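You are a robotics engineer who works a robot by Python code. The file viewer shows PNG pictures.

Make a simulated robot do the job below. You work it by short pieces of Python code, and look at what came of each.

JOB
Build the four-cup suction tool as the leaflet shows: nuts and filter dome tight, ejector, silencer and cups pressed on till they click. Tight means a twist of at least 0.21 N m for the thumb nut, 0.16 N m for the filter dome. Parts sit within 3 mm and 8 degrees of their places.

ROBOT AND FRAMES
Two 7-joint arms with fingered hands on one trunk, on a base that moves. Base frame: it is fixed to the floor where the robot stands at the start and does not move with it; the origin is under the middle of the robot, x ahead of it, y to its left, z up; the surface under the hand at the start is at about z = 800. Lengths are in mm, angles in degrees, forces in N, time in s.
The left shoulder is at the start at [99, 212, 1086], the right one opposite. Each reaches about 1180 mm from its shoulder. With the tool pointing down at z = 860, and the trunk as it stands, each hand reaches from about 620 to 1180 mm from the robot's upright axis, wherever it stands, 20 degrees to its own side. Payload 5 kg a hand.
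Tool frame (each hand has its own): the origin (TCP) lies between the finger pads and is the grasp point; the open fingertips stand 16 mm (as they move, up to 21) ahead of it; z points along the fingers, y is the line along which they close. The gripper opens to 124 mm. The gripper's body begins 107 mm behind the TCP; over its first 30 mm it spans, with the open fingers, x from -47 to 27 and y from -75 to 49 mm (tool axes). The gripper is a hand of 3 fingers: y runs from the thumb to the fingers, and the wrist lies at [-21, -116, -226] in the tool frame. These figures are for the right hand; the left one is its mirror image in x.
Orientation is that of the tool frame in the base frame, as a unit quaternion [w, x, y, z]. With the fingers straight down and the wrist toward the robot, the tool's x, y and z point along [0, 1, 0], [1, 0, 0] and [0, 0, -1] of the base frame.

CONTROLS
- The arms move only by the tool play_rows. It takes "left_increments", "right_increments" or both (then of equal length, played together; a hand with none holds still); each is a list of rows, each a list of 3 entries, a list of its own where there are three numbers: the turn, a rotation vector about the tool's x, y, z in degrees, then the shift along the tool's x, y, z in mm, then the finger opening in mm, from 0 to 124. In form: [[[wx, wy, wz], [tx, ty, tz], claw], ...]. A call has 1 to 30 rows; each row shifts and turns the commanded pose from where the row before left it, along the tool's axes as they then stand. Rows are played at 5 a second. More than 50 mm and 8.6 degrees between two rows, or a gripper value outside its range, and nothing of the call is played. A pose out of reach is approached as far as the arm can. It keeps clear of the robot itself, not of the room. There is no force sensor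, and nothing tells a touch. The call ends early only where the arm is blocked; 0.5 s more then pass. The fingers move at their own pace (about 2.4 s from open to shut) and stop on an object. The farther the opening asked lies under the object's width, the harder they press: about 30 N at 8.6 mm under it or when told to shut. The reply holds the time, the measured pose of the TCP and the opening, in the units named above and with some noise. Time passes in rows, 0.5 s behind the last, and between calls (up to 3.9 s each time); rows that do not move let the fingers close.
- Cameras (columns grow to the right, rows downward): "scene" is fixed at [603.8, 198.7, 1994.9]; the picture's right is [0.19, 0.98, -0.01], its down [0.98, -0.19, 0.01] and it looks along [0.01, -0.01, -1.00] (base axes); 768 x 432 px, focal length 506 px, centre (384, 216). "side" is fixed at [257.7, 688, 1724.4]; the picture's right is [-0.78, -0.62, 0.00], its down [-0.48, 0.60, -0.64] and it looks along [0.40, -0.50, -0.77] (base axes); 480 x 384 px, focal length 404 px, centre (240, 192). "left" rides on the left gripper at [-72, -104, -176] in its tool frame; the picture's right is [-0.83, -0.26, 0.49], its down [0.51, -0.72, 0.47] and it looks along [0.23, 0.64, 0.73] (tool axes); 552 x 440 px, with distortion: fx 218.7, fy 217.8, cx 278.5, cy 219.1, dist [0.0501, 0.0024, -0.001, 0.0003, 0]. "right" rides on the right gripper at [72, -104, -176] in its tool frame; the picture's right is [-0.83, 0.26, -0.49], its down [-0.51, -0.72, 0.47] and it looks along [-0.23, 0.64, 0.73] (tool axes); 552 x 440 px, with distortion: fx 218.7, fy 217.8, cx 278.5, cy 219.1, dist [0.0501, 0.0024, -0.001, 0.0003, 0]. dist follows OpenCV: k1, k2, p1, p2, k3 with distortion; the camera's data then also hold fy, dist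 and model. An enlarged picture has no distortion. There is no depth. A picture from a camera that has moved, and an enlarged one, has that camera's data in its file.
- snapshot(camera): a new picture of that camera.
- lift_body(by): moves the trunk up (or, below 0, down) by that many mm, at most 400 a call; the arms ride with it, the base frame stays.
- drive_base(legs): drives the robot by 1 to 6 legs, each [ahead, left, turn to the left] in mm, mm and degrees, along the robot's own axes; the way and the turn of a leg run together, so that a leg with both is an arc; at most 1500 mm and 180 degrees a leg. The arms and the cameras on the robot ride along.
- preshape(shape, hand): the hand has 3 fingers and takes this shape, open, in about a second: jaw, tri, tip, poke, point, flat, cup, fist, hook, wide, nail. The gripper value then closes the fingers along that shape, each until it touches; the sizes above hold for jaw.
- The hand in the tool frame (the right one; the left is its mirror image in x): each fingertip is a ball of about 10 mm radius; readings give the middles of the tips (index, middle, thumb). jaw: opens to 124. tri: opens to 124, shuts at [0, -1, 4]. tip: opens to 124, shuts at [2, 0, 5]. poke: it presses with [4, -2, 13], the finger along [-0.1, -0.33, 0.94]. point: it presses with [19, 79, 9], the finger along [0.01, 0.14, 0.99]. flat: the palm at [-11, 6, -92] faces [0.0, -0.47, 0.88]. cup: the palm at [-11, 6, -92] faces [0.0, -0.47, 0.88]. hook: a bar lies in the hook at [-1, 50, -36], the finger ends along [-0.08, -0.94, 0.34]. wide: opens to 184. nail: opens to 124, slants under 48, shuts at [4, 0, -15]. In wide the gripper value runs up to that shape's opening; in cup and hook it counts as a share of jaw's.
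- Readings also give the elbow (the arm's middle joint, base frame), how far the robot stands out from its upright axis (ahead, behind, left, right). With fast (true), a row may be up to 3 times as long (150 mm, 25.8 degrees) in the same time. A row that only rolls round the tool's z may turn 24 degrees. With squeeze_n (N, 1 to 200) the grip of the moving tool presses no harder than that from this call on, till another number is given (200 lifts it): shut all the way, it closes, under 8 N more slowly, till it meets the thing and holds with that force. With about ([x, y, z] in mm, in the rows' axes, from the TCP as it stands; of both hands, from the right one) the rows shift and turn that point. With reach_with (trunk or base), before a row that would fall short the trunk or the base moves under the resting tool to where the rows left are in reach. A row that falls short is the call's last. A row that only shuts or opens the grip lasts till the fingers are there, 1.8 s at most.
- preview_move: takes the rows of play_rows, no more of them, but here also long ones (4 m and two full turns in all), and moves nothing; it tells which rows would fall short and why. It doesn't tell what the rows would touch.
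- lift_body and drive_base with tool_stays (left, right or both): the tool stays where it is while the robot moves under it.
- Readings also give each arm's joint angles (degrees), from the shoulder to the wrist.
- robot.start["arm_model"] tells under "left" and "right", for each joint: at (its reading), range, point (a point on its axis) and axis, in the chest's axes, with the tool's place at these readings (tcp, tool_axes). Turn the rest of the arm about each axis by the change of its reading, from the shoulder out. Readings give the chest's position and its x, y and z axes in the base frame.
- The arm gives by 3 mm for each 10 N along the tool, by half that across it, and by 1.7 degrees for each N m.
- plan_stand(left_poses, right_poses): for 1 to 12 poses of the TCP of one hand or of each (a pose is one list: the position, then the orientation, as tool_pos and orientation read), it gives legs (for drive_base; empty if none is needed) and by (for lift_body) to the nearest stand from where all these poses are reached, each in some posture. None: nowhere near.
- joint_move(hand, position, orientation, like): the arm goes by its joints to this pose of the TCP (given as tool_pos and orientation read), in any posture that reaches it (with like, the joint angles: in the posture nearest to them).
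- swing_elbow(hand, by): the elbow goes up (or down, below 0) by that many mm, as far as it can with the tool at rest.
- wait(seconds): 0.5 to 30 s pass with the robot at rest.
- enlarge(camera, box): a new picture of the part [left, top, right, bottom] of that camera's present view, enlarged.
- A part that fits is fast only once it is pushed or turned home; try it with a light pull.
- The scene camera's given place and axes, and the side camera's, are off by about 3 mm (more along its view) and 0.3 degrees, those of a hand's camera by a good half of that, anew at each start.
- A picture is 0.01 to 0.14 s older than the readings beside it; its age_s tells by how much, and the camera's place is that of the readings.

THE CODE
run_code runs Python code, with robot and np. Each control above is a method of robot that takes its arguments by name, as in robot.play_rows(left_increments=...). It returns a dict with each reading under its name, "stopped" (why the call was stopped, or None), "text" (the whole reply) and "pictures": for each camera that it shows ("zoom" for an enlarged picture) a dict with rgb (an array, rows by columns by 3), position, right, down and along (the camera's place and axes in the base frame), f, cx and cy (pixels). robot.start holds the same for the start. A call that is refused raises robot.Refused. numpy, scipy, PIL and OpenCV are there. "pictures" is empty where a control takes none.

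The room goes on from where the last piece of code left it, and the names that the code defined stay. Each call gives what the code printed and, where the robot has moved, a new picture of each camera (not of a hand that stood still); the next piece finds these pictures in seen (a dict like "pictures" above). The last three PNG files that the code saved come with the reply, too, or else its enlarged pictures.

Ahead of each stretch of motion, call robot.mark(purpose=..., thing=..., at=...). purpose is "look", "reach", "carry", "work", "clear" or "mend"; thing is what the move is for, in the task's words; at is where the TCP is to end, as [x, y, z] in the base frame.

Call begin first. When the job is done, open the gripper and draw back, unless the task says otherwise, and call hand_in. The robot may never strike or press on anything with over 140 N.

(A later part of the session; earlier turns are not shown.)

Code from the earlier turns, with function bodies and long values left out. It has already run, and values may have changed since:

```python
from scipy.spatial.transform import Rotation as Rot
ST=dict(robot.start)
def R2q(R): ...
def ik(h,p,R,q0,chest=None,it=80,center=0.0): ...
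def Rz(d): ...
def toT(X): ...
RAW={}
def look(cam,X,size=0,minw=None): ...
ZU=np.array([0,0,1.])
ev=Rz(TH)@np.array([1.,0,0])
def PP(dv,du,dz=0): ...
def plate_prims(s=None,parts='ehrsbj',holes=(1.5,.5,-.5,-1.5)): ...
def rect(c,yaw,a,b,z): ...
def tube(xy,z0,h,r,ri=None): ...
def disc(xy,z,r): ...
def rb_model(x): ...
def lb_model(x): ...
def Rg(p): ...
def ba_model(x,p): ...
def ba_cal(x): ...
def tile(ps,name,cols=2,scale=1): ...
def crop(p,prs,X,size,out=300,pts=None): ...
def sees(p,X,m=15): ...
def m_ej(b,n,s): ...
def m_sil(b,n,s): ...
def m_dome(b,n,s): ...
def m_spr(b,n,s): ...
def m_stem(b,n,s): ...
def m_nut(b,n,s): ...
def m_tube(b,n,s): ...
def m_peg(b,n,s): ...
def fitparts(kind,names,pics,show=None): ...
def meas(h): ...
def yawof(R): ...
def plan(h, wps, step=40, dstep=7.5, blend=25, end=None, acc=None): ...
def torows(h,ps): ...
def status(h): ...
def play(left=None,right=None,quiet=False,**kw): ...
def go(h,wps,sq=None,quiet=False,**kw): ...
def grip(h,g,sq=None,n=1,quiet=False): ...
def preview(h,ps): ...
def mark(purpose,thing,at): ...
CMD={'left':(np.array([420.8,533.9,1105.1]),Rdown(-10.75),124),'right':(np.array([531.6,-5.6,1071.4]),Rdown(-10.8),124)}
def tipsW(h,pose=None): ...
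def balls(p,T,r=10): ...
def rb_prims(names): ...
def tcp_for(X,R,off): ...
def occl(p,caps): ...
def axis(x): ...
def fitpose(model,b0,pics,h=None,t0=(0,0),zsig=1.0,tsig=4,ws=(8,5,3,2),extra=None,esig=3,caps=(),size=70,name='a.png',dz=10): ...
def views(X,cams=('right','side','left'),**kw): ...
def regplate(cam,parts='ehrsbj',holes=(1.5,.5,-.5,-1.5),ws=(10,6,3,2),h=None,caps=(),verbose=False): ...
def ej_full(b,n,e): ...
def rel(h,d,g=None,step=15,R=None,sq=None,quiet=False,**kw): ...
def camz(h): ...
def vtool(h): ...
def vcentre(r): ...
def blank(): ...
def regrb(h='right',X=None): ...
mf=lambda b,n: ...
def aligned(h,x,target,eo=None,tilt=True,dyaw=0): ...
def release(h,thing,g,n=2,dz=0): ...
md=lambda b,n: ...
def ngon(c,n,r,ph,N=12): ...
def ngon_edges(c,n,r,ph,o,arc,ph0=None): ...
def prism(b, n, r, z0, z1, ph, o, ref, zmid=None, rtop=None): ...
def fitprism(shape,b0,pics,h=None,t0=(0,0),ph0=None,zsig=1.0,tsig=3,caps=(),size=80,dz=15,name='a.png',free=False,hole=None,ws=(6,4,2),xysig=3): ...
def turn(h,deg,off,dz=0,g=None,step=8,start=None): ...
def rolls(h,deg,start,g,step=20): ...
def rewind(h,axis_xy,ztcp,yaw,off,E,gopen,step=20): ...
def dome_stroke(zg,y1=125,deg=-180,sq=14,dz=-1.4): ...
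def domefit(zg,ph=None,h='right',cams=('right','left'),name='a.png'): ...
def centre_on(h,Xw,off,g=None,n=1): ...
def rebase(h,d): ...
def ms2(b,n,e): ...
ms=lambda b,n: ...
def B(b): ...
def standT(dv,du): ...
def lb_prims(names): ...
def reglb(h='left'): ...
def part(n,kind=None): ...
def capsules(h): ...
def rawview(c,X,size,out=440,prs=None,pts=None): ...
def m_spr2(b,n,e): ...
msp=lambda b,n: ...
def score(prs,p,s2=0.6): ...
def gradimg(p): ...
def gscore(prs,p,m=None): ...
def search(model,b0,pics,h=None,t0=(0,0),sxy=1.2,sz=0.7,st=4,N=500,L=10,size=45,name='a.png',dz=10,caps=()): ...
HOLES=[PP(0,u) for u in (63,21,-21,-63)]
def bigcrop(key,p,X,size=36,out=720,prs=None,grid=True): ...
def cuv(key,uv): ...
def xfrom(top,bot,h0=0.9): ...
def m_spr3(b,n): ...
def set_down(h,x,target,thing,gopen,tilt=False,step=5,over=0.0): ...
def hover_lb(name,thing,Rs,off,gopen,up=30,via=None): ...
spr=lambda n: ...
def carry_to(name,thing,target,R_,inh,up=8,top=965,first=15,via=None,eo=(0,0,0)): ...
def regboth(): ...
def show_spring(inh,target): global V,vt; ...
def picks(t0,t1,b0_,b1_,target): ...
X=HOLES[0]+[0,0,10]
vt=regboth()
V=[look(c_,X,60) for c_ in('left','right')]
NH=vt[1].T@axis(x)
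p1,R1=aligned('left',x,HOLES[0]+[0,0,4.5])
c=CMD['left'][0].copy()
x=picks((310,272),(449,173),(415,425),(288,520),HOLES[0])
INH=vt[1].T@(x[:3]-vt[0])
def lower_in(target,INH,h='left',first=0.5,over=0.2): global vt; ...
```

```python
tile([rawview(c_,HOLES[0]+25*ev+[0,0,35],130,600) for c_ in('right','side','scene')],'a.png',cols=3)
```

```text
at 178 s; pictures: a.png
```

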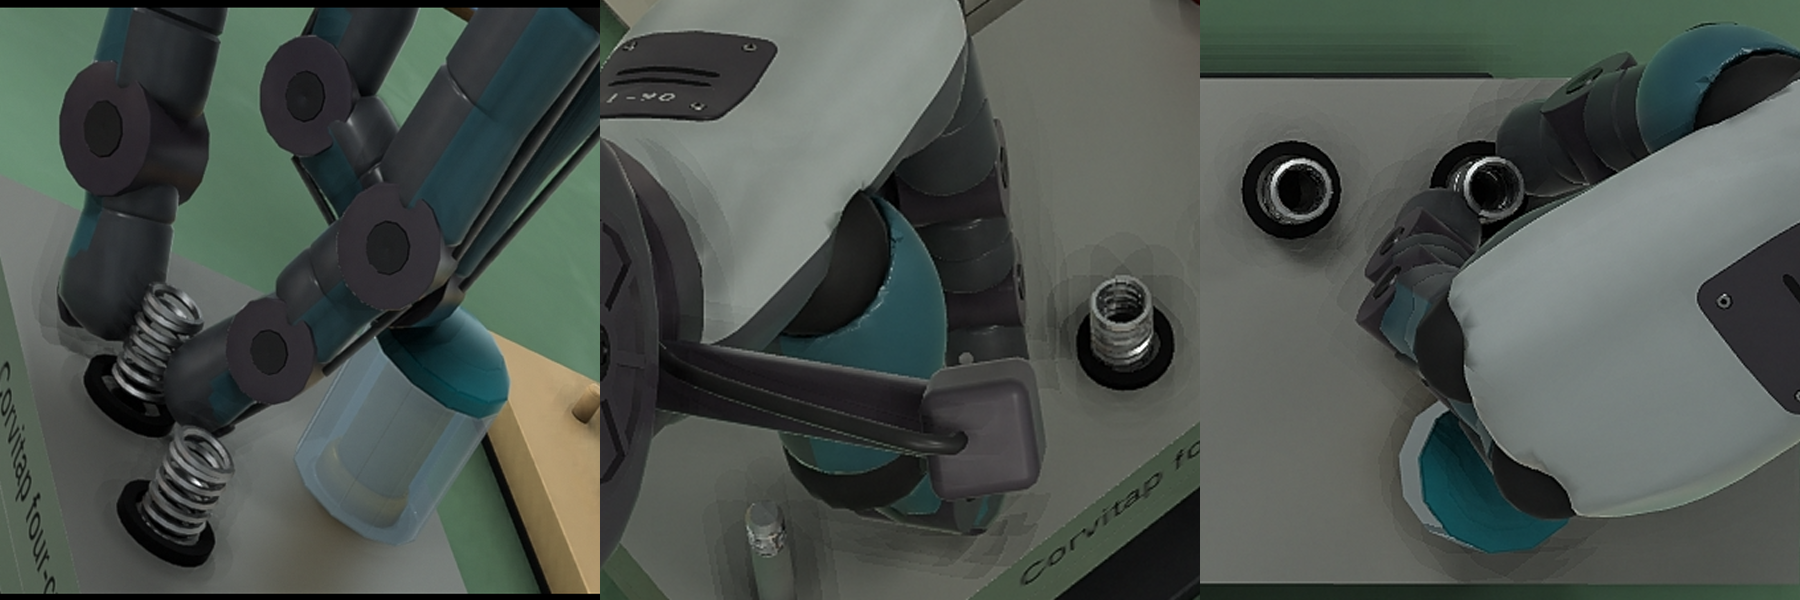

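```python
eo=np.array([-0.6,-0.2,-0.3]); p,R,_=CMD['left']; foot=p+eo+R@INH
ytool=B(-45)[:,1]; Q=Rz(-4)@Rot.from_rotvec(ytool*np.radians(-10)).as_matrix(); print('tool z before/after',R[:,2],(Q@R)[:,2])
R1=Q@R; tgt=HOLES[0]-0.2*B(-45)[:,0]
go('left',[(p+[0,0,4.5],None,None,4),(tgt+[0,0,4.3]-R1@INH-eo,R1,None,4)],step=4,dstep=4,blend=1)
vt=regboth(); print(vt[0]+vt[1]@INH-tgt)
lower_in(tgt+[0,0,1.2],INH,first=0.3,over=0)
tile([rawview(c_,HOLES[0]+[0,0,10],40,500,m_spr3(HOLES[0],ZU)) for c_ in('left','right')]+[rawview('right',HOLES[0]+25*ev+[0,0,35],130,500)],'a.png',cols=3)
```

```text
tool z before/after [-0.21 -0.15 -0.97] [-0.37 -0.21 -0.91]
left t179.2 pos [594.9 354.8 893.5] yaw -59.8 err [-3.05  0.32  3.09] [-0.15 -1.67 -0.11] w 9.5 tips [[-3.5, 11.8, 5.1], [13.3, -5.1, -70.2], [-0.2, -17.1, 3.7]] q [-22, 117, 51, 116, 131, -40, -12]
  left adj [ 1.14 -0.81  1.04  0.02  0.03 -0.05]
  right adj [-1.09 -0.92  0.36  0.07 -0.    0.05]
vt-cmd [-2.96 -1.27  4.3 ]
[-1.86 -1.12  8.7 ]
  left adj [ 1.01 -0.73  0.92  0.05  0.05 -0.  ]
  right adj [-1.03 -1.04  0.52  0.07 -0.    0.04]
vt-cmd [-4.51 -2.09  4.52]
b-target [-1.51 -0.82  7.4 ]
  left adj [ 1.1  -1.56  0.32  0.06  0.09  0.05]
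  right adj [-1.09 -0.01  0.77 -0.   -0.05  0.04]
vt-cmd [-5.55 -2.57  4.55]
b-target [-1.12 -0.42  7.45]
left t181.2 pos [596.3 353.6 892.6] yaw -60.5 err [-5.8  -3.11  9.94] [-0.39 -2.62 -0.72] w 9.5 tips [[-3.5, 11.8, 5.1], [14.2, -4.8, -69.8], [-0.2, -17.1, 3.7]] q [-22, 117, 52, 116, 131, -40, -14]
  left adj [ 1.47 -1.84  0.46  0.08  0.13  0.06]
  right adj [-2.31  0.36  0.01  0.03 -0.12 -0.03]
vt-cmd [-5.55 -3.12 11.12]
b-target [-0.04 -0.75  6.47]
at 181 s; pictures: scene, left, side, a.png
```

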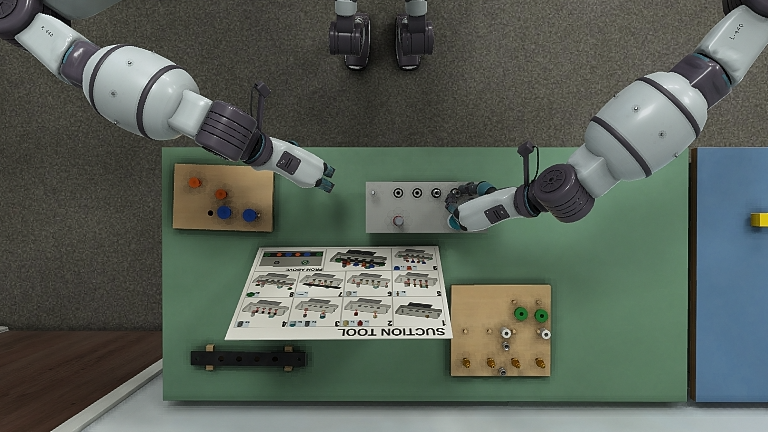

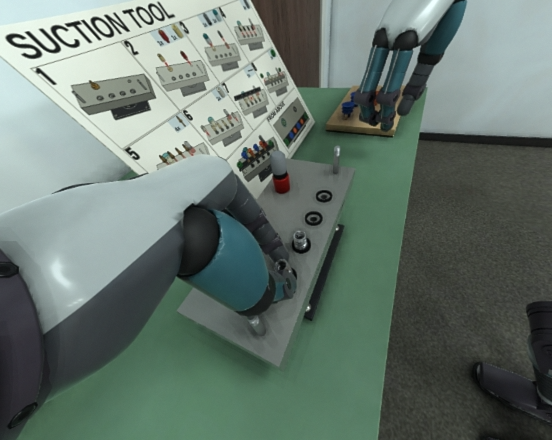

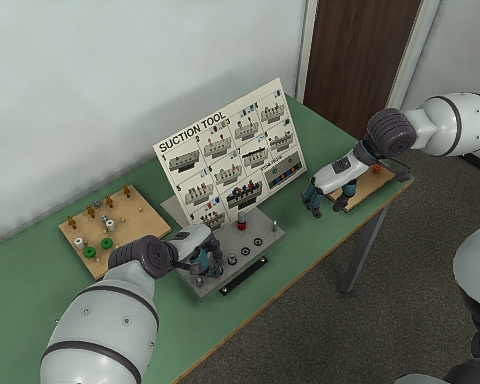

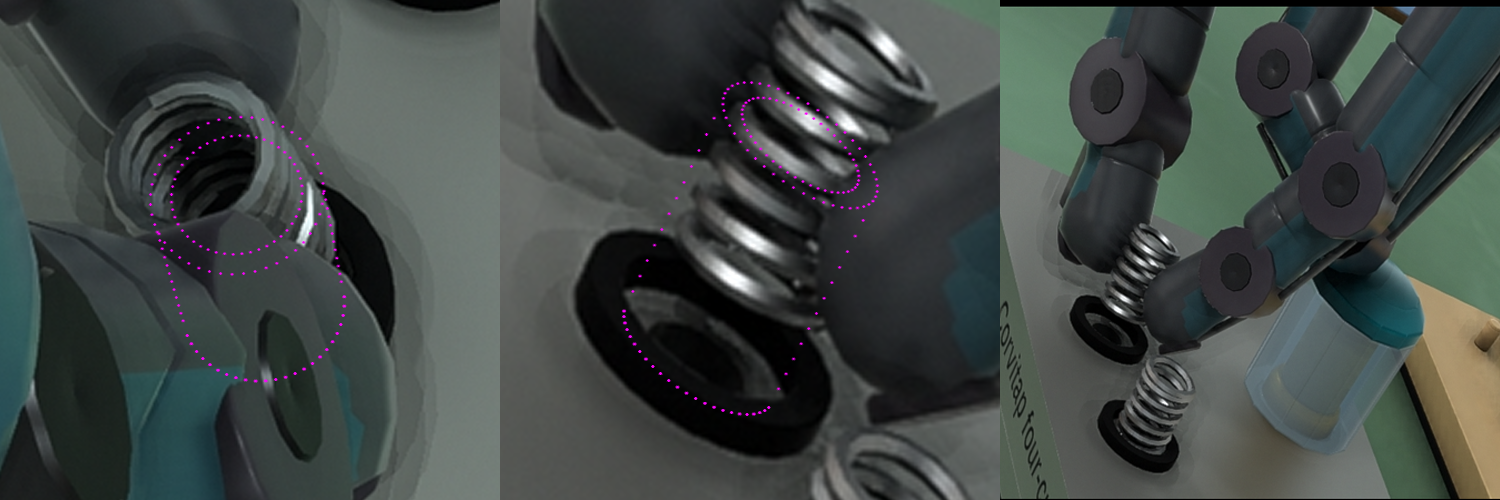

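```python
p,R,_=CMD['left']; Q=Rot.from_rotvec(B(-49)[:,1]*np.radians(20)).as_matrix(); R1=Q@R
print('tool z before/after',R[:,2],R1[:,2],'spring axis',R1@NH); assert abs(R1[2,2])>0.99
go('left',[(p+[-5,-3,13.5],None,None,8),(tgt+[0,0,5.5]-R1@INH-eo,R1,None,5)],step=5,dstep=6,blend=1)
show_spring(INH,HOLES[0])
```

```text
tool z before/after [-0.37 -0.21 -0.91] [-0.08 -0.04 -1.  ] spring axis [-0.15 -0.09  0.98]
left t182.9 pos [593.6 352.7 892. ] yaw -59.5 err [ 0.68  1.16 -1.01] [-0.35  0.07  0.23] w 7.0 tips [[-2.6, 11.8, 5.4], [12.2, -4.7, -67.0], [0.4, -16.7, 3.9]] q [-9, 122, 40, 125, 104, -33, 8]
  left adj [ 1.21 -1.28  1.39 -0.01  0.11  0.06]
  right adj [-1.05 -0.37  0.32  0.06 -0.05  0.06]
vt-cmd [-0.84  0.13  0.03]
b-target [-0.34  0.07  5.82]
at 183 s; pictures: scene, right, left, side, a.png
```

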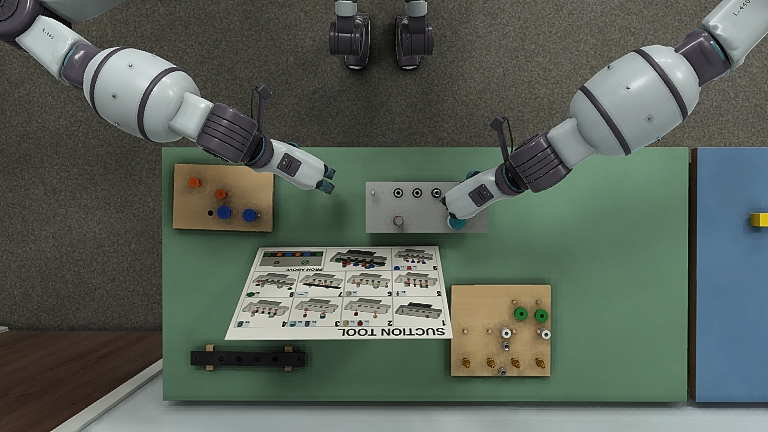

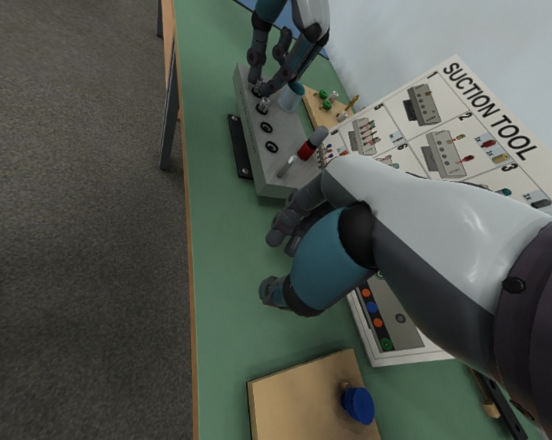

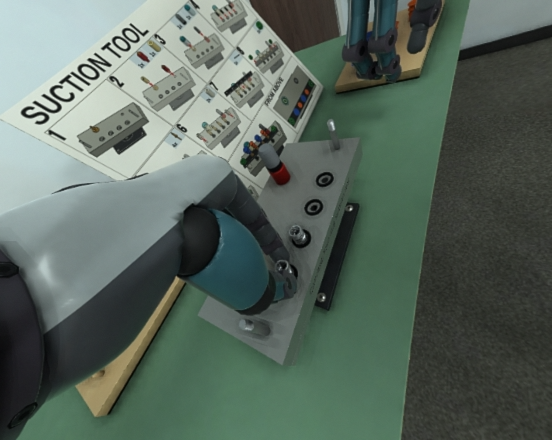

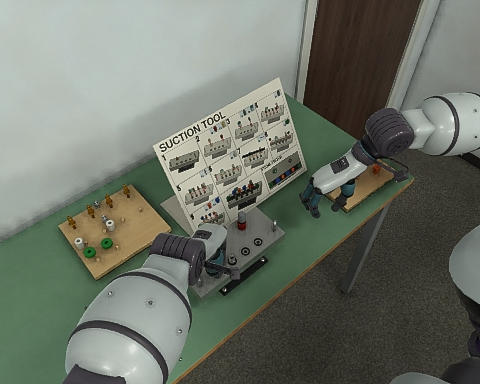

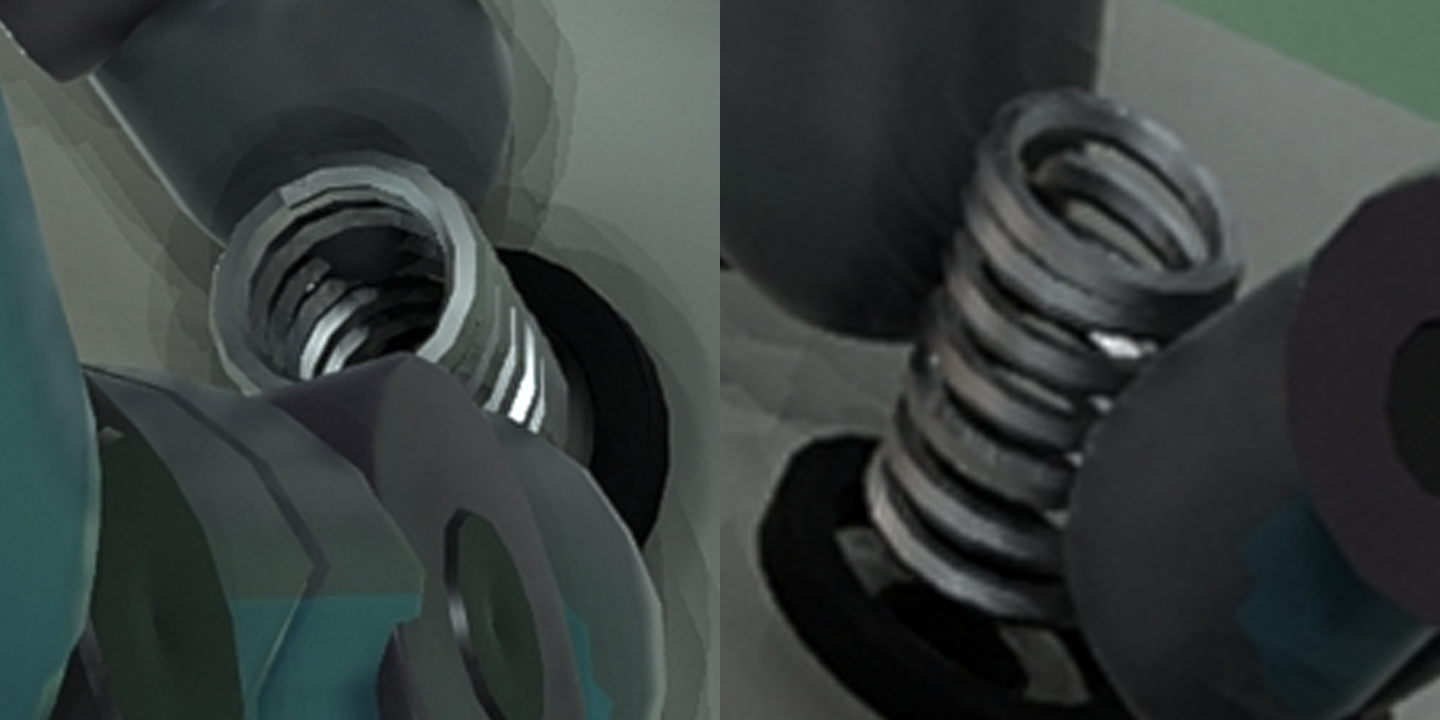

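```python
x=picks((345,278),(396,192),(448,430),(265,537),HOLES[0]); INH=vt[1].T@(x[:3]-vt[0])
b=vt[0]+vt[1]@INH; d=HOLES[0]+[0,0,1.3]-b
c=CMD['left'][0].copy(); go('left',[(c+[d[0],d[1],-1],None,None,2),(c+d,None,None,2)],blend=.3)
vt=regboth(); print('b-target',vt[0]+vt[1]@INH-HOLES[0])
tile([rawview(c_,HOLES[0]+[0,0,10],40,500,m_spr3(HOLES[0],ZU)) for c_ in('left','right')]+[rawview('right',HOLES[0]+25*ev+[0,0,35],130,500)],'a.png',cols=3)
```

```text
foot-target [-0.75  0.17  4.83] tilt [ 3.32 -7.42] len 19.3 [0. 0.] [0.01 0.01]
left t183.8 pos [593.1 352.2 887.7] yaw -59.5 err [-0.57  0.83 -1.78] [ 0.04 -0.06  0.22] w 6.9 tips [[-2.6, 11.8, 5.4], [12.4, -2.6, -67.2], [0.4, -16.7, 3.9]] q [-9, 122, 40, 125, 103, -32, 8]
  left adj [ 1.69 -1.08  1.14  0.    0.09  0.  ]
  right adj [-1.04 -0.64  0.4   0.05 -0.05  0.04]
vt-cmd [-0.39  0.09 -0.05]
b-target [0.47 0.12 1.23]
at 184 s; pictures: scene, left, side, a.png
```

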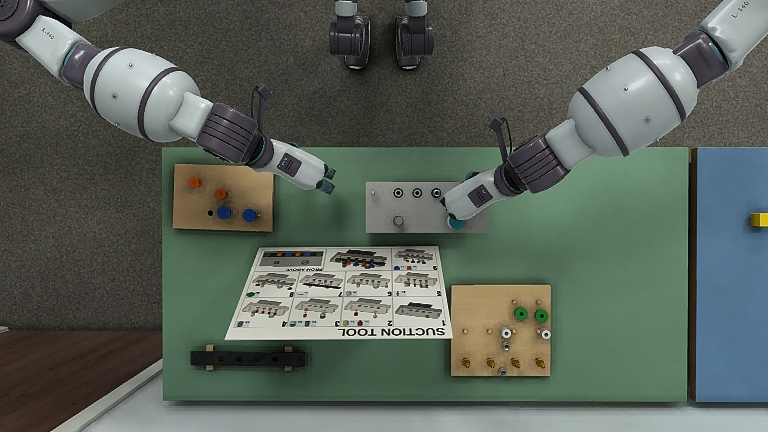

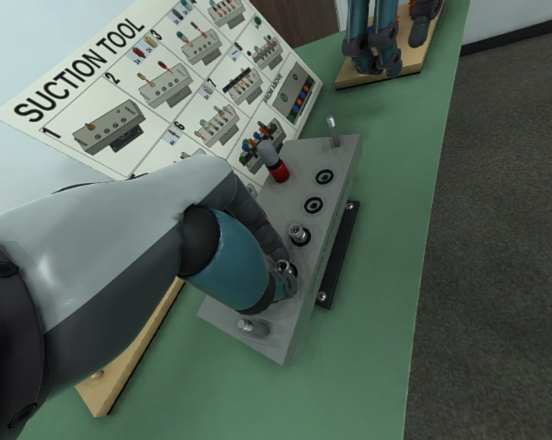

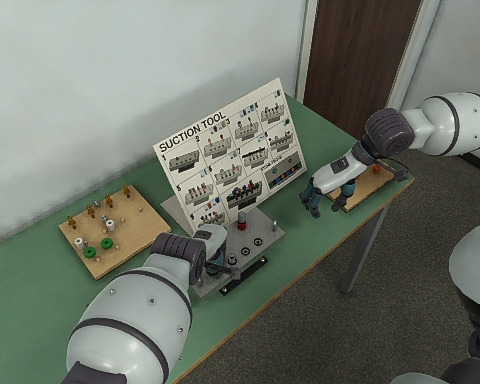

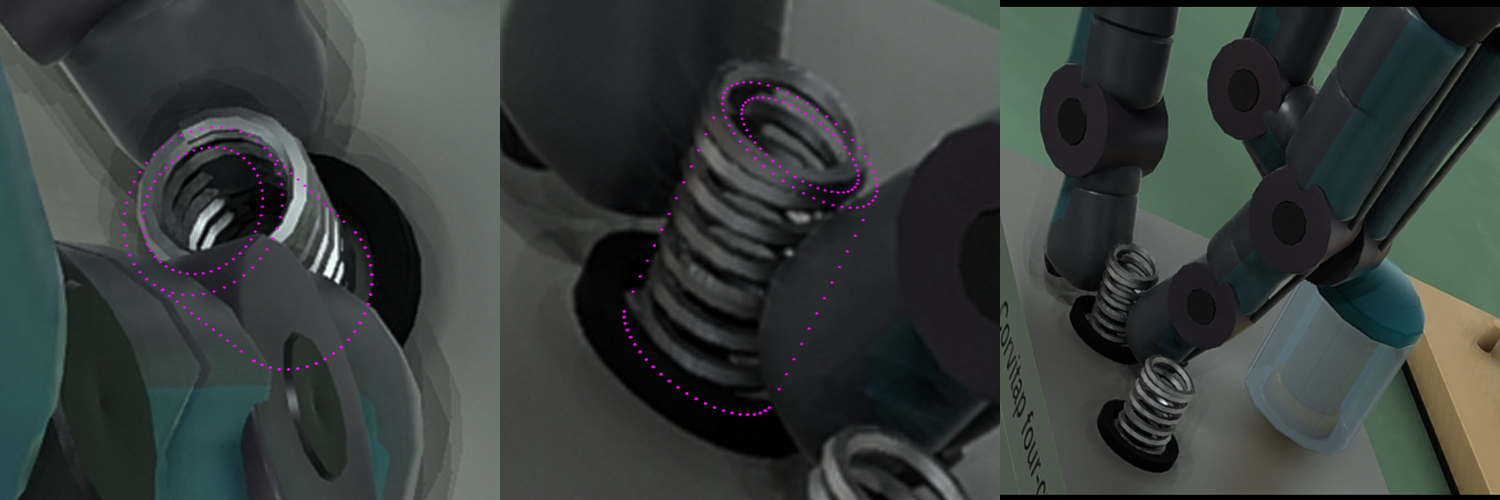

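```python
rel('left',[-0.7,-0.3,-0.4],step=2,quiet=True)
release('left','spring',25); vt=regboth()
tile([rawview(c_,HOLES[0]+[0,0,10],40,500,m_spr3(HOLES[0],ZU)) for c_ in('left','right')]+[rawview('right',HOLES[1]+[0,0,10],40,500,m_spr3(HOLES[1],ZU))],'a.png',cols=3)
```

```text
left adj [ 0.83 -1.76  1.01  0.07  0.08  0.03]
  right adj [-1.1  -0.73  0.42  0.04 -0.06  0.06]
vt-cmd [ 0.32  0.33 -0.7 ]
at 186 s; pictures: scene, left, side, a.png
```

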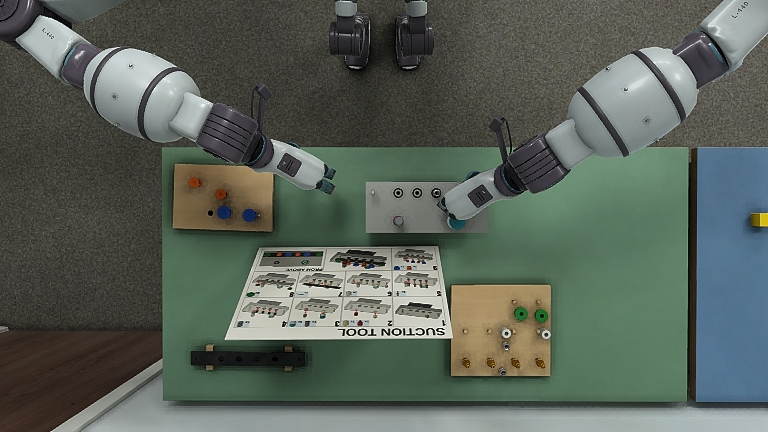

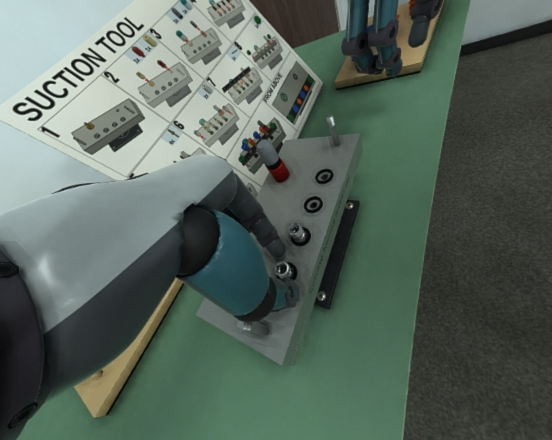

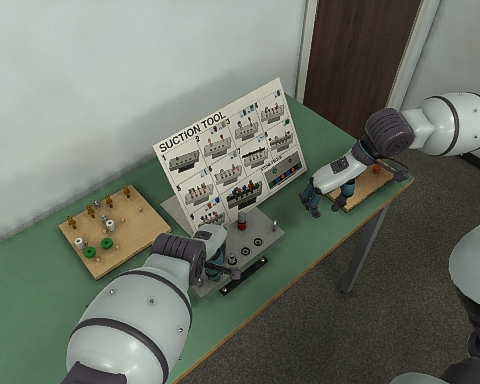

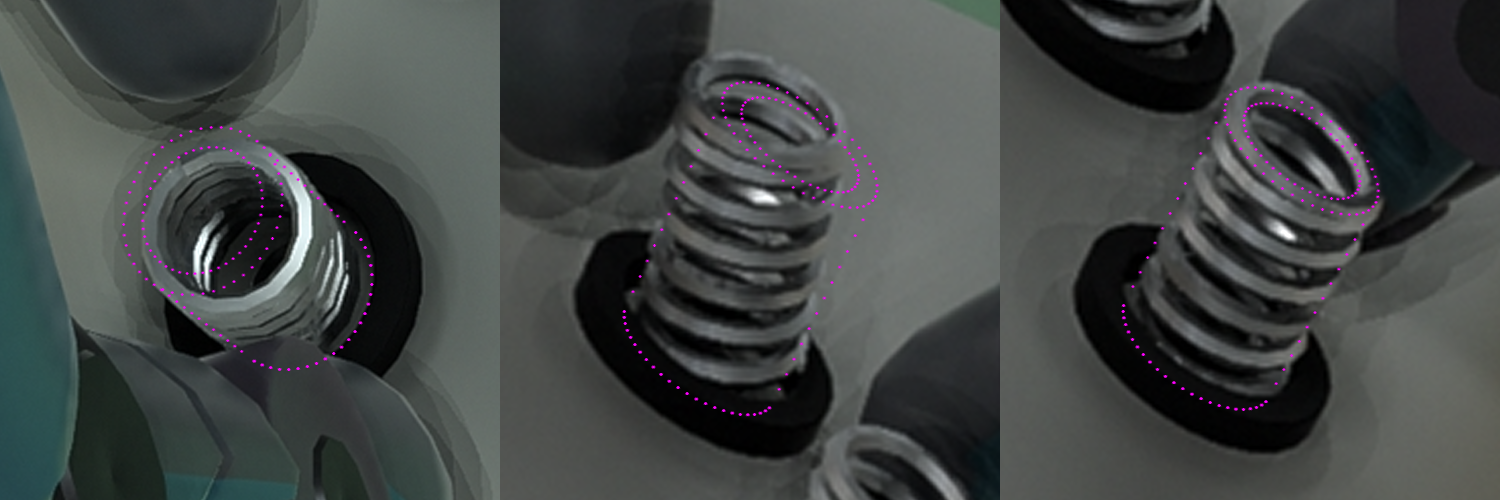

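```python
RAW.clear(); vt=regboth()
X=HOLES[0]+[0,0,10]; V=[look(c_,X,60) for c_ in('left','right')]
tile([bigcrop(i,V[i],X) for i in range(2)],'a.png'); status('left')
```

```text
left adj [ 0.85 -1.77  1.01  0.07  0.08  0.03]
  right adj [-1.07 -0.7   0.4   0.04 -0.06  0.06]
vt-cmd [ 0.32  0.33 -0.69]
left t185.9 pos [593.6 351.4 887.4] yaw -59.5 err [ 0.63  0.33 -1.68] [ 0.04 -0.06  0.22] w 22.3 tips [[-1.8, 22.1, 4.6], [11.8, -6.2, -58.5], [-0.1, -23.7, 3.9]] q [-9, 122, 40, 125, 103, -32, 8]
at 186 s; pictures: a.png
```

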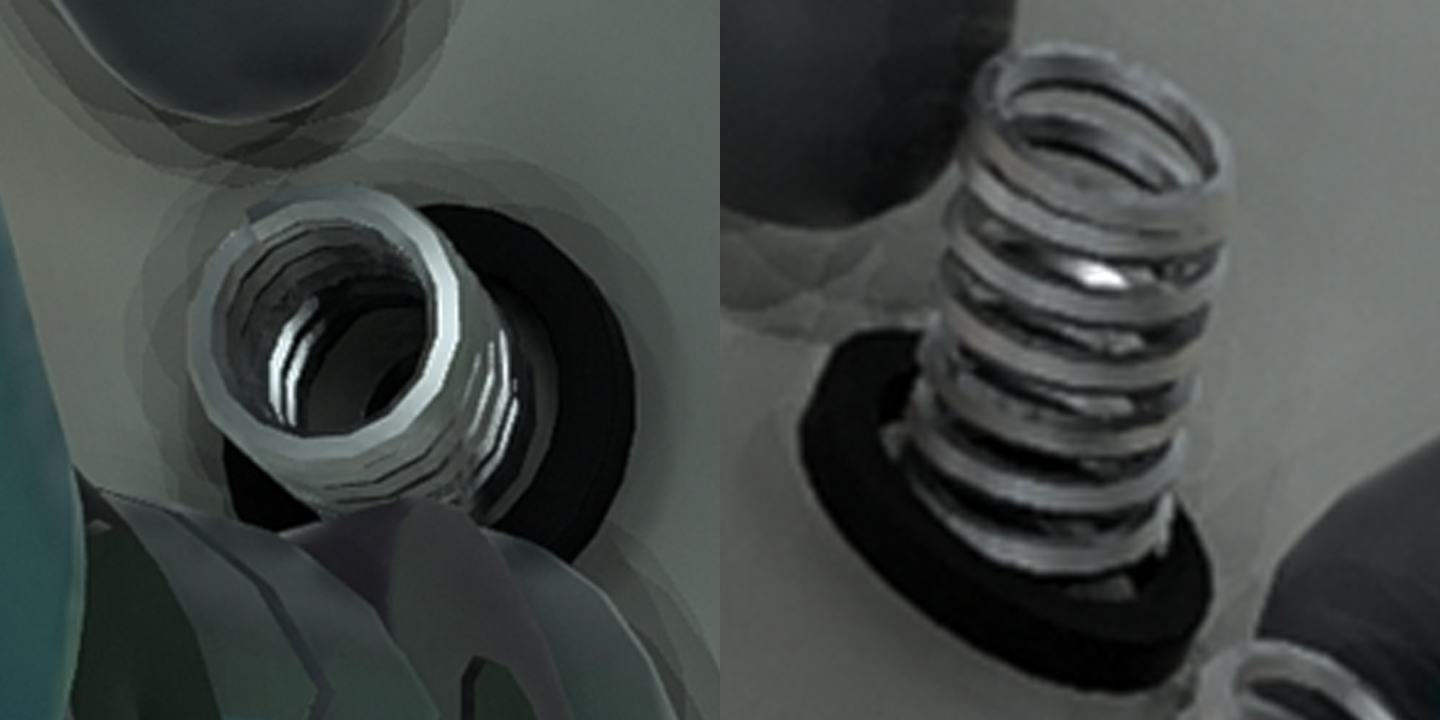

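```python
x=picks((325,320),(380,128),(410,420),(318,480),HOLES[0]); n=axis(x); print('T foot',toT(x[:3]-HOLES[0]),'T axis',toT(n))
rebase('left',vt[0]-CMD['left'][0])
ax=np.cross(ZU,n); Qn=Rot.from_rotvec(ax/np.linalg.norm(ax)*np.arcsin(np.linalg.norm(ax))).as_matrix()
R1=Qn@B(-47); p1=x[:3]-R1@np.array([-2.3,0.0,19.0]); print('tool z',R1[:,2],'-axis',-n,'shift',p1-CMD['left'][0])
for t_,r_ in (((0,-24,3),12),((0,-38,-11),10),((-2,22,5),10)): print((p1+R1@np.array(t_))[2]-r_-870)
ps=plan('left',[(p1,R1,25)],step=4,dstep=5); preview('left',ps)
q=np.array(ST['left_joint angles'])
for p_,R_x,_ in ps: q,e=ik('left',p_,R_x,q,center=0)
print(q,e); blank()
```

```text
foot-target [0.88 0.46 2.11] tilt [ -3.29 -12.96] len 18.0 [0.17 0.17] [0.5 0.5]
T foot [0.78 0.61 2.11] T axis [-0.23  0.01  0.97]
tool z [ 0.22 -0.06 -0.97] -axis [ 0.22 -0.06 -0.97] shift [-4.06  3.79  2.57]
2.0090619783536567
15.279522609369678
9.465912063523206
every row is in reach
left fingertips at the last pose, as now bent (base frame): [[601.0, 335.0, 888.0], [583.0, 370.0, 949.0], [578.0, 375.0, 882.0]]
[ -6.05 117.93  36.88 135.97  60.38 -30.35  38.87] 0.010706251399436937
at 186 s; pictures: scene, side, a.png
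```

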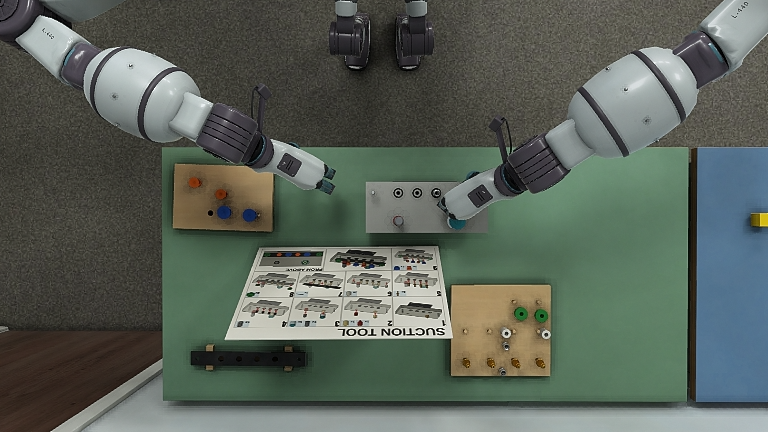

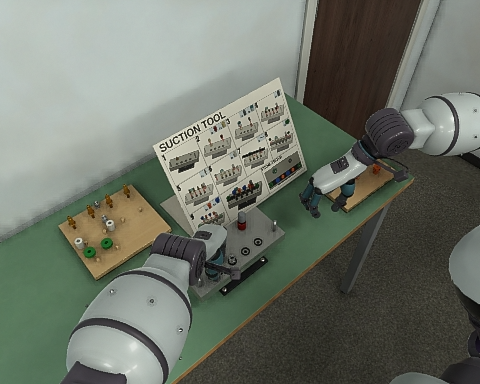

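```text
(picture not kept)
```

```python
mark('mend','spring',HOLES[0]+[0,0,19])
p1=x[:3]+[0.3,0,-0.4]-R1@np.array([-2.3,0.0,19.6])
go('left',[(p1,R1,25)],step=4,dstep=5); vt=regboth()
if np.linalg.norm(vt[0]-p1)>0.7:
    d=p1-vt[0]; rel('left',d,step=2,quiet=True); vt=regboth(); print(vt[0]-p1)
V=[look(c_,X,60) for c_ in('left','right')]; ims=[bigcrop(i,V[i],X,out=480) for i in range(2)]
grip('left',0,sq=5); vt=regboth(); rebase('left',vt[0]-CMD['left'][0])
INH=np.array([-2.3,0.0,19.5]); R_=B(-47); c=CMD['left'][0].copy()
go('left',[(c+[0,0,2.5],None,None,3),(HOLES[0]+[0,0,5]-R_@INH,R_,None,4)],step=4,dstep=5,blend=1)
tile(ims,'b.png'); show_spring(INH,HOLES[0])
```

```text
left t187.1 pos [588.7 356.  892.4] yaw -58.5 err [-0.68  0.78  1.26] [ 0.04 -0.17 -0.02] w 22.2 tips [[-1.8, 22.1, 4.6], [11.7, -3.8, -55.7], [0.3, -23.0, 3.4]] q [-7, 117, 38, 136, 61, -31, 38]
  left adj [ 0.43 -1.62  0.65  0.07  0.08  0.05]
  right adj [-1.13 -0.74  0.53  0.04 -0.06  0.07]
vt-cmd [-1.15 -0.24  1.82]
  left adj [-0.17 -0.33 -0.6   0.04  0.02  0.01]
  right adj [-1.05 -0.65  0.5   0.04 -0.06  0.07]
vt-cmd [-0.77 -0.58  2.12]
[ 0.38 -0.33  0.29]
left t189.2 pos [590.8 355.3 890.1] yaw -58.5 err [ 0.27 -0.16  0.78] [ 0.01 -0.06 -0.03] w 8.4 tips [[-3.1, 11.6, 5.1], [12.7, -4.4, -62.1], [0.0, -17.3, 3.5]] q [-7, 117, 38, 136, 61, -31, 38]
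  left adj [-0.25 -0.59 -0.92 -0.01  0.01  0.01]
  right adj [-1.09 -0.7   0.48  0.04 -0.06  0.04]
vt-cmd [-0.73 -0.7   2.02]
left t190.6 pos [594.5 355.7 891.9] yaw -57.7 err [ 1.86  2.07 -2.6 ] [-0.11 -0.03 -0.03] w 7.8 tips [[-3.5, 13.0, 5.9], [12.2, -3.9, -69.1], [0.0, -17.3, 3.5]] q [-4, 125, 35, 128, 94, -30, 18]
  left adj [ 0.56 -1.82  1.07  0.03  0.02  0.05]
  right adj [-1.05 -0.54  0.41  0.04 -0.06  0.04]
vt-cmd [ 0.51  0.62 -1.68]
b-target [0.55 0.57 3.32]
at 191 s; pictures: scene, left, side, b.png, a.png
```

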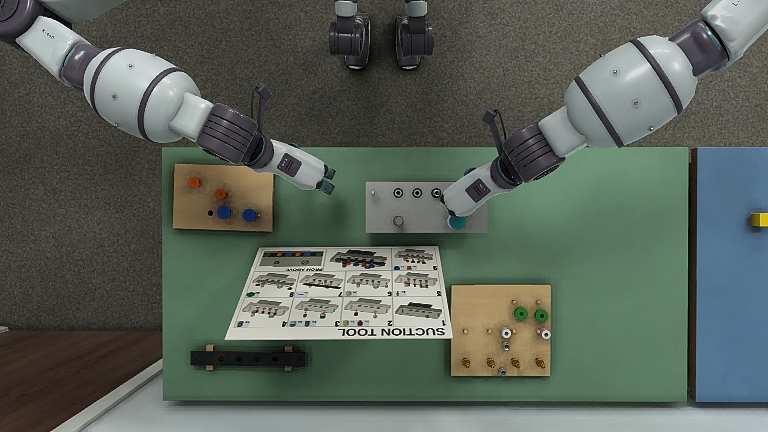

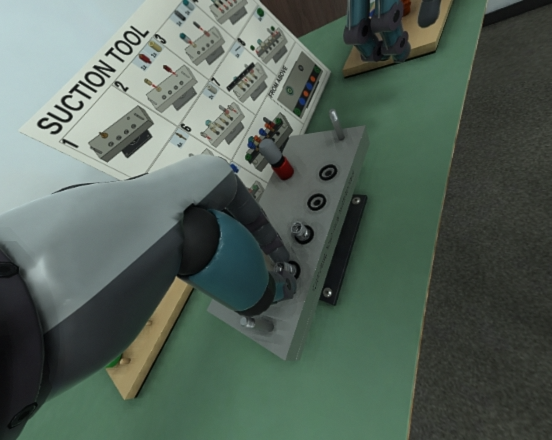

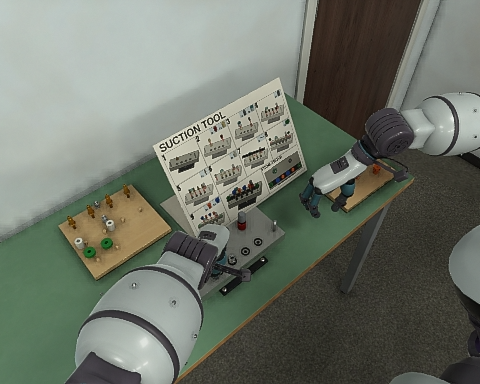

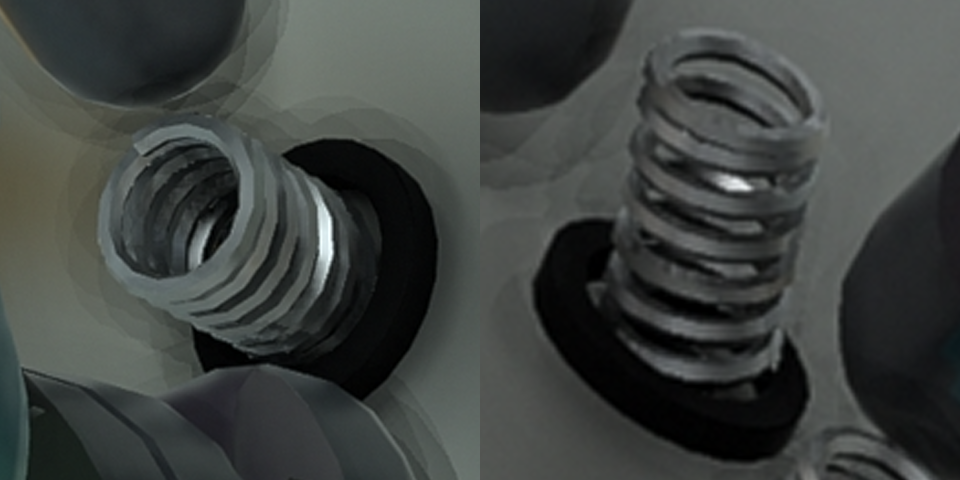

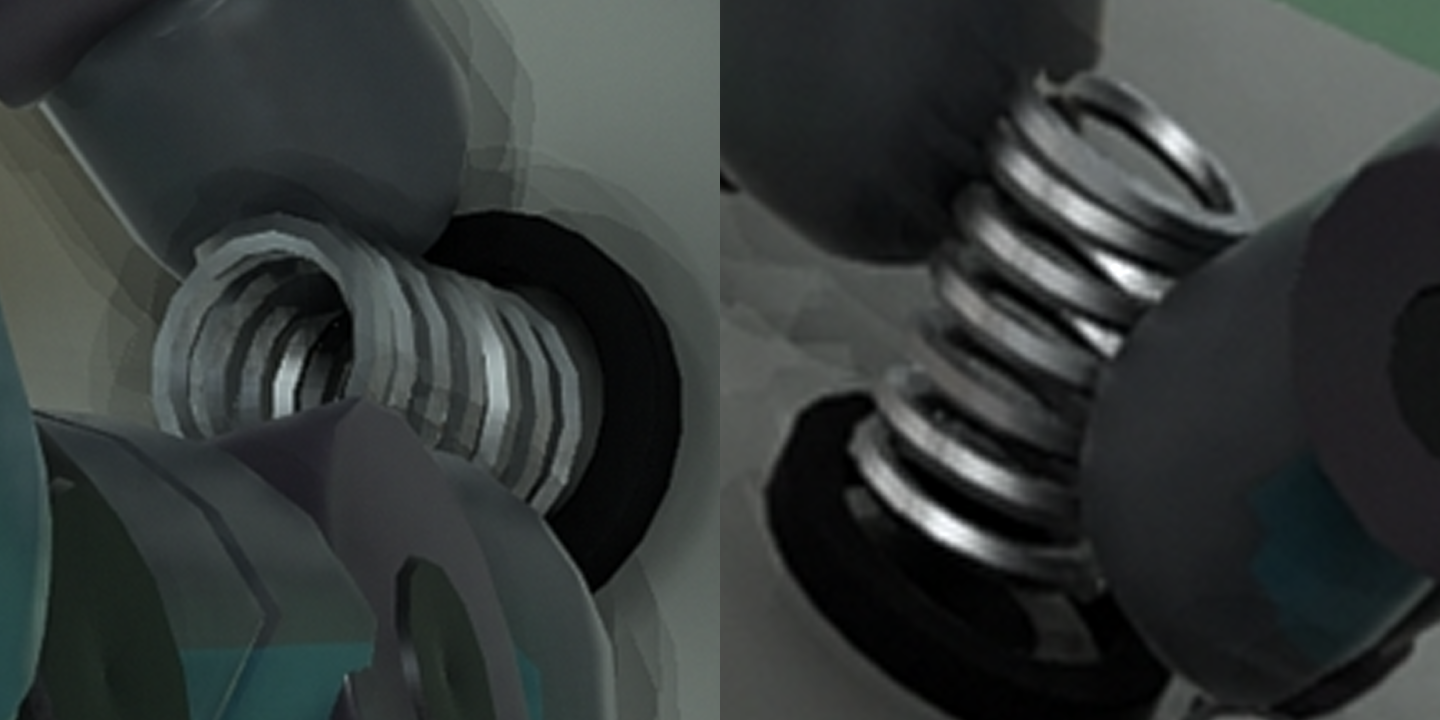

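```python
def m_spr3(b,n): return [('c',b+n*19.4,n,6.5,'all'),('c',b+n*19.4,n,5.15,'all'),('c',b+n*0.3,n,6.5,'front'),('c',b+n*0.3,n,6.5,'front'),('s',b+n*1,b+n*18,6.5),('s',b+n*1.5,b+n*17.5,6.5)]
x=picks((270,343),(418,155),(477,430),(258,512),HOLES[0])
Xc=vt[0]+vt[1]@INH+10*ZU
tile([bigcrop(i,V[i],Xc,prs=m_spr3(x[:3],axis(x))+plate_prims(parts='r',holes=(1.5,))) for i in range(2)],'a.png')
```

```text
foot-target [-1.11  0.9   3.11] tilt [-5.17  3.09] len 18.8 [0.01 0.01] [0.36 0.36]
at 191 s; pictures: a.png
```

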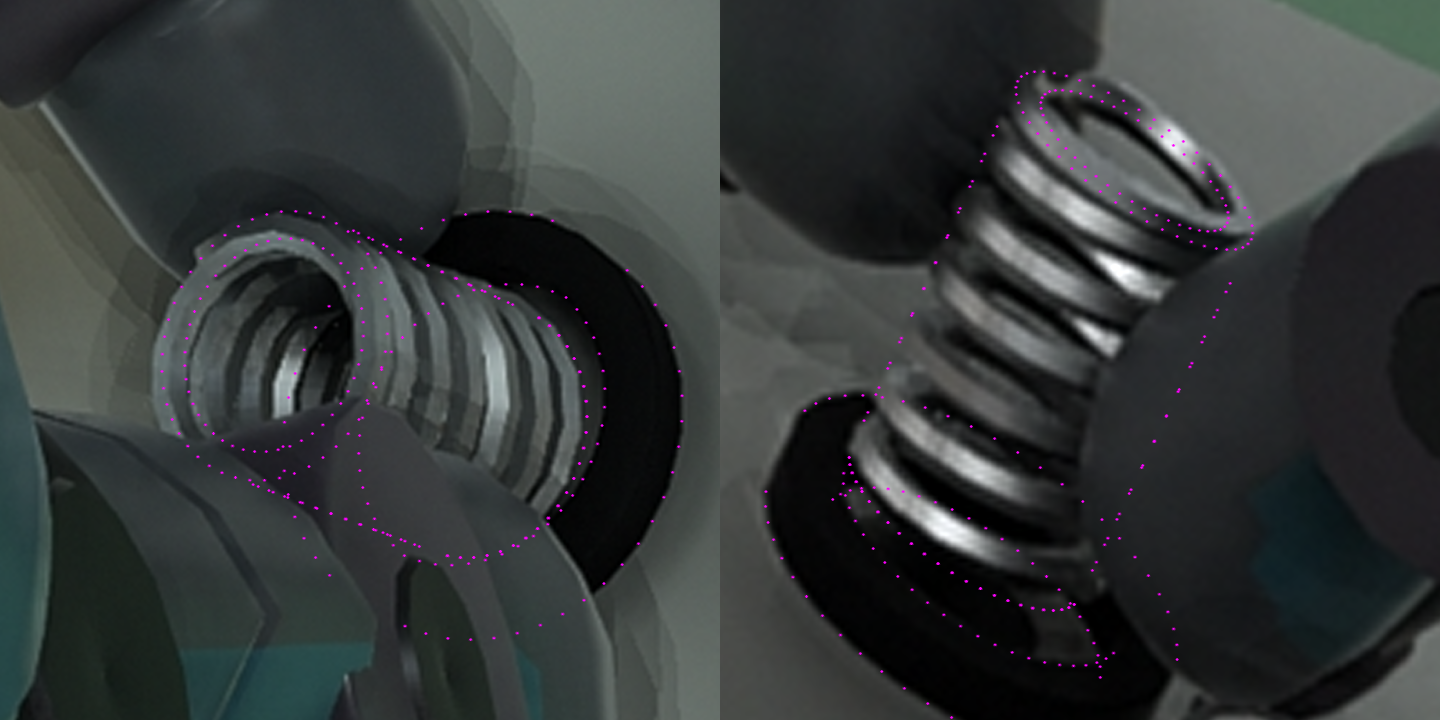

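```python
x=np.r_[HOLES[0]+[-1.05,0.75,3.6],-6.3,3.1]; INH=vt[1].T@(x[:3]-vt[0]); NH=vt[1].T@axis(x)
p1,R1=aligned('left',x,HOLES[0]+[0,0,4.2]); print(R1[:,2])
go('left',[(p1,R1,None)],step=3,dstep=3)
def show_model(target):
    global vt,V
    vt=regboth(); b=vt[0]+vt[1]@INH; n=vt[1]@NH; print('b-target',b-target,'axis',n)
    V=[look(c_,b+[0,0,8],60) for c_ in('left','right')]
    tile([bigcrop(i,V[i],b+10*ZU,prs=m_spr3(b,n)+[('c',target+[0,0,2.8],ZU,7.86,'all')]) for i in range(2)],'a.png')
show_model(HOLES[0])
```

```text
[ 0.05  0.11 -0.99]
left t191.5 pos [593.4 351.2 892.1] yaw -57.6 err [ 0.75  0.44 -3.17] [-0.22 -0.15 -0.09] w 7.8 tips [[-3.2, 11.6, 5.0], [12.2, -3.9, -69.1], [0.0, -17.3, 3.5]] q [-2, 130, 34, 130, 86, -33, 26]
  left adj [ 0.94 -1.01  1.08  0.08  0.1   0.1 ]
  right adj [-1.08 -0.72  0.44  0.03 -0.06  0.04]
vt-cmd [ 0.15  0.12 -1.23]
b-target [-0.29 -0.56  4.64] axis [-0.  0.  1.]
at 192 s; pictures: scene, left, side, a.png
```

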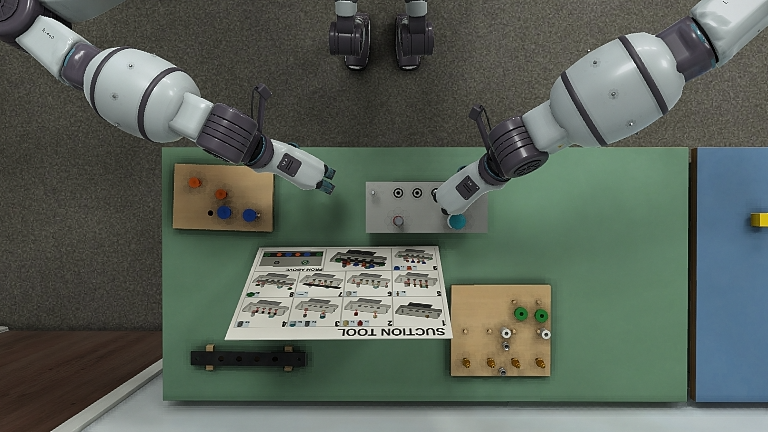

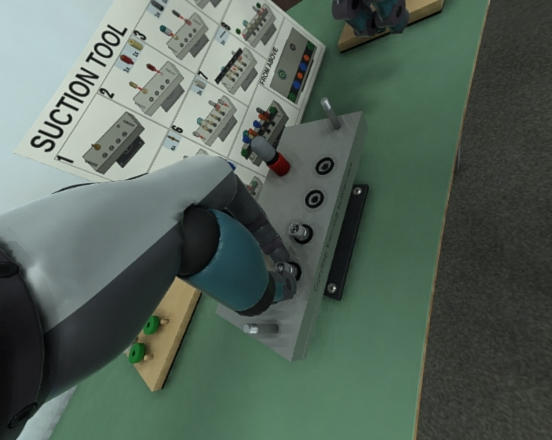

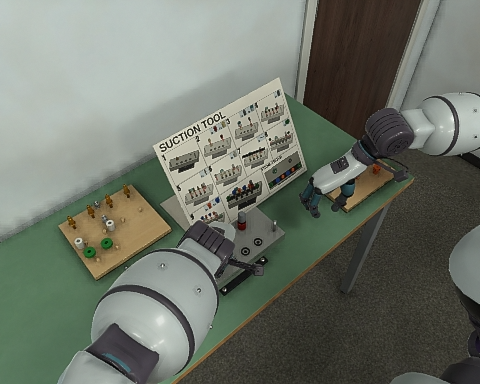

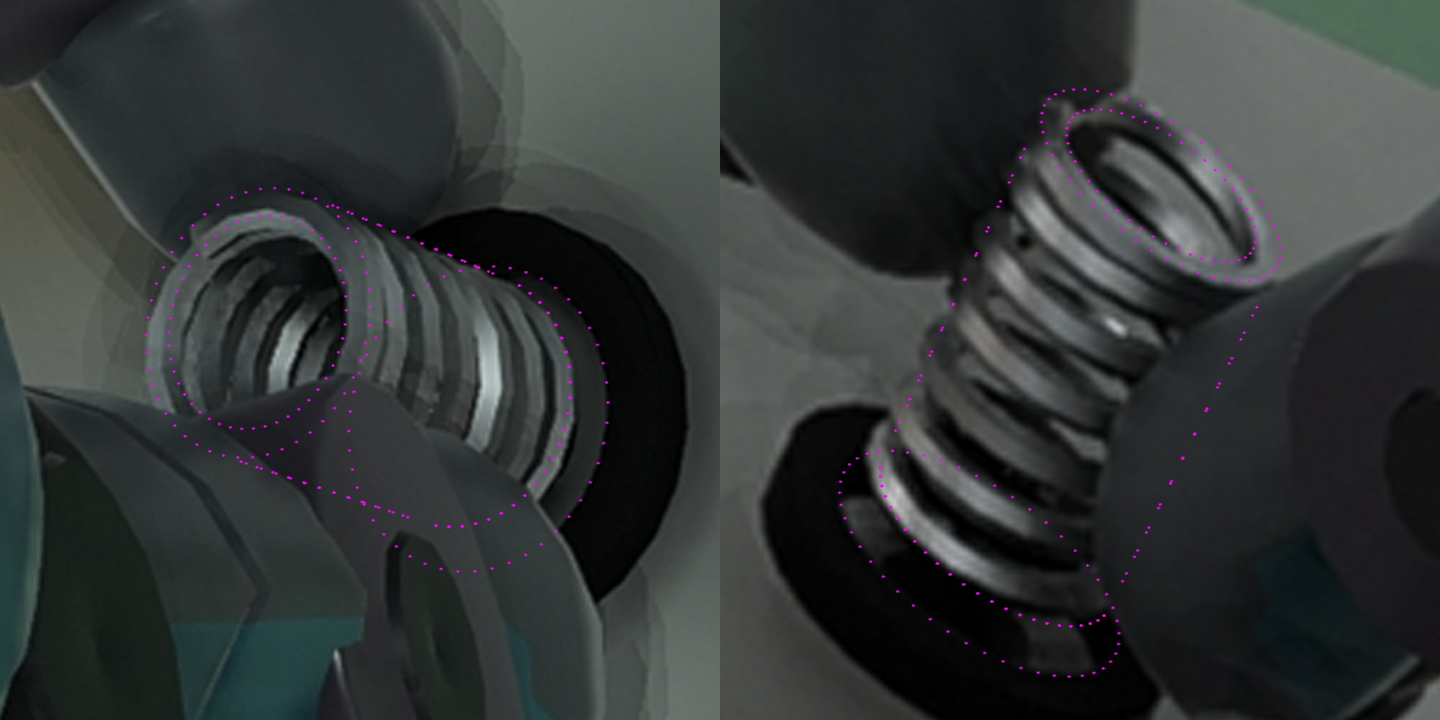

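```python
INH=INH+[0,-0.35,0]; b=vt[0]+vt[1]@INH; d=HOLES[0]-b; print(d)
c=CMD['left'][0].copy(); go('left',[(c+[d[0],d[1],-0.8],None,None,1.5),(c+d-[0,0,0.2],None,None,1.5)],blend=.3)
show_model(HOLES[0])
```

```text
[ 0.48  0.26 -4.66]
left t192.6 pos [594.4 352.  890.3] yaw -57.6 err [ 1.27  0.98 -0.11] [-0.33 -0.18 -0.1 ] w 7.8 tips [[-3.2, 11.6, 5.0], [12.2, -3.9, -69.1], [0.0, -17.3, 3.5]] q [-3, 130, 34, 130, 85, -32, 26]
  left adj [ 0.37 -1.36  0.21  0.05  0.03  0.07]
  right adj [-1.06 -0.61  0.4   0.05 -0.04  0.03]
vt-cmd [ 0.38 -0.19  0.12]
b-target [ 0.25 -0.33  1.15] axis [-0.  0.  1.]
at 193 s; pictures: scene, left, side, a.png
```

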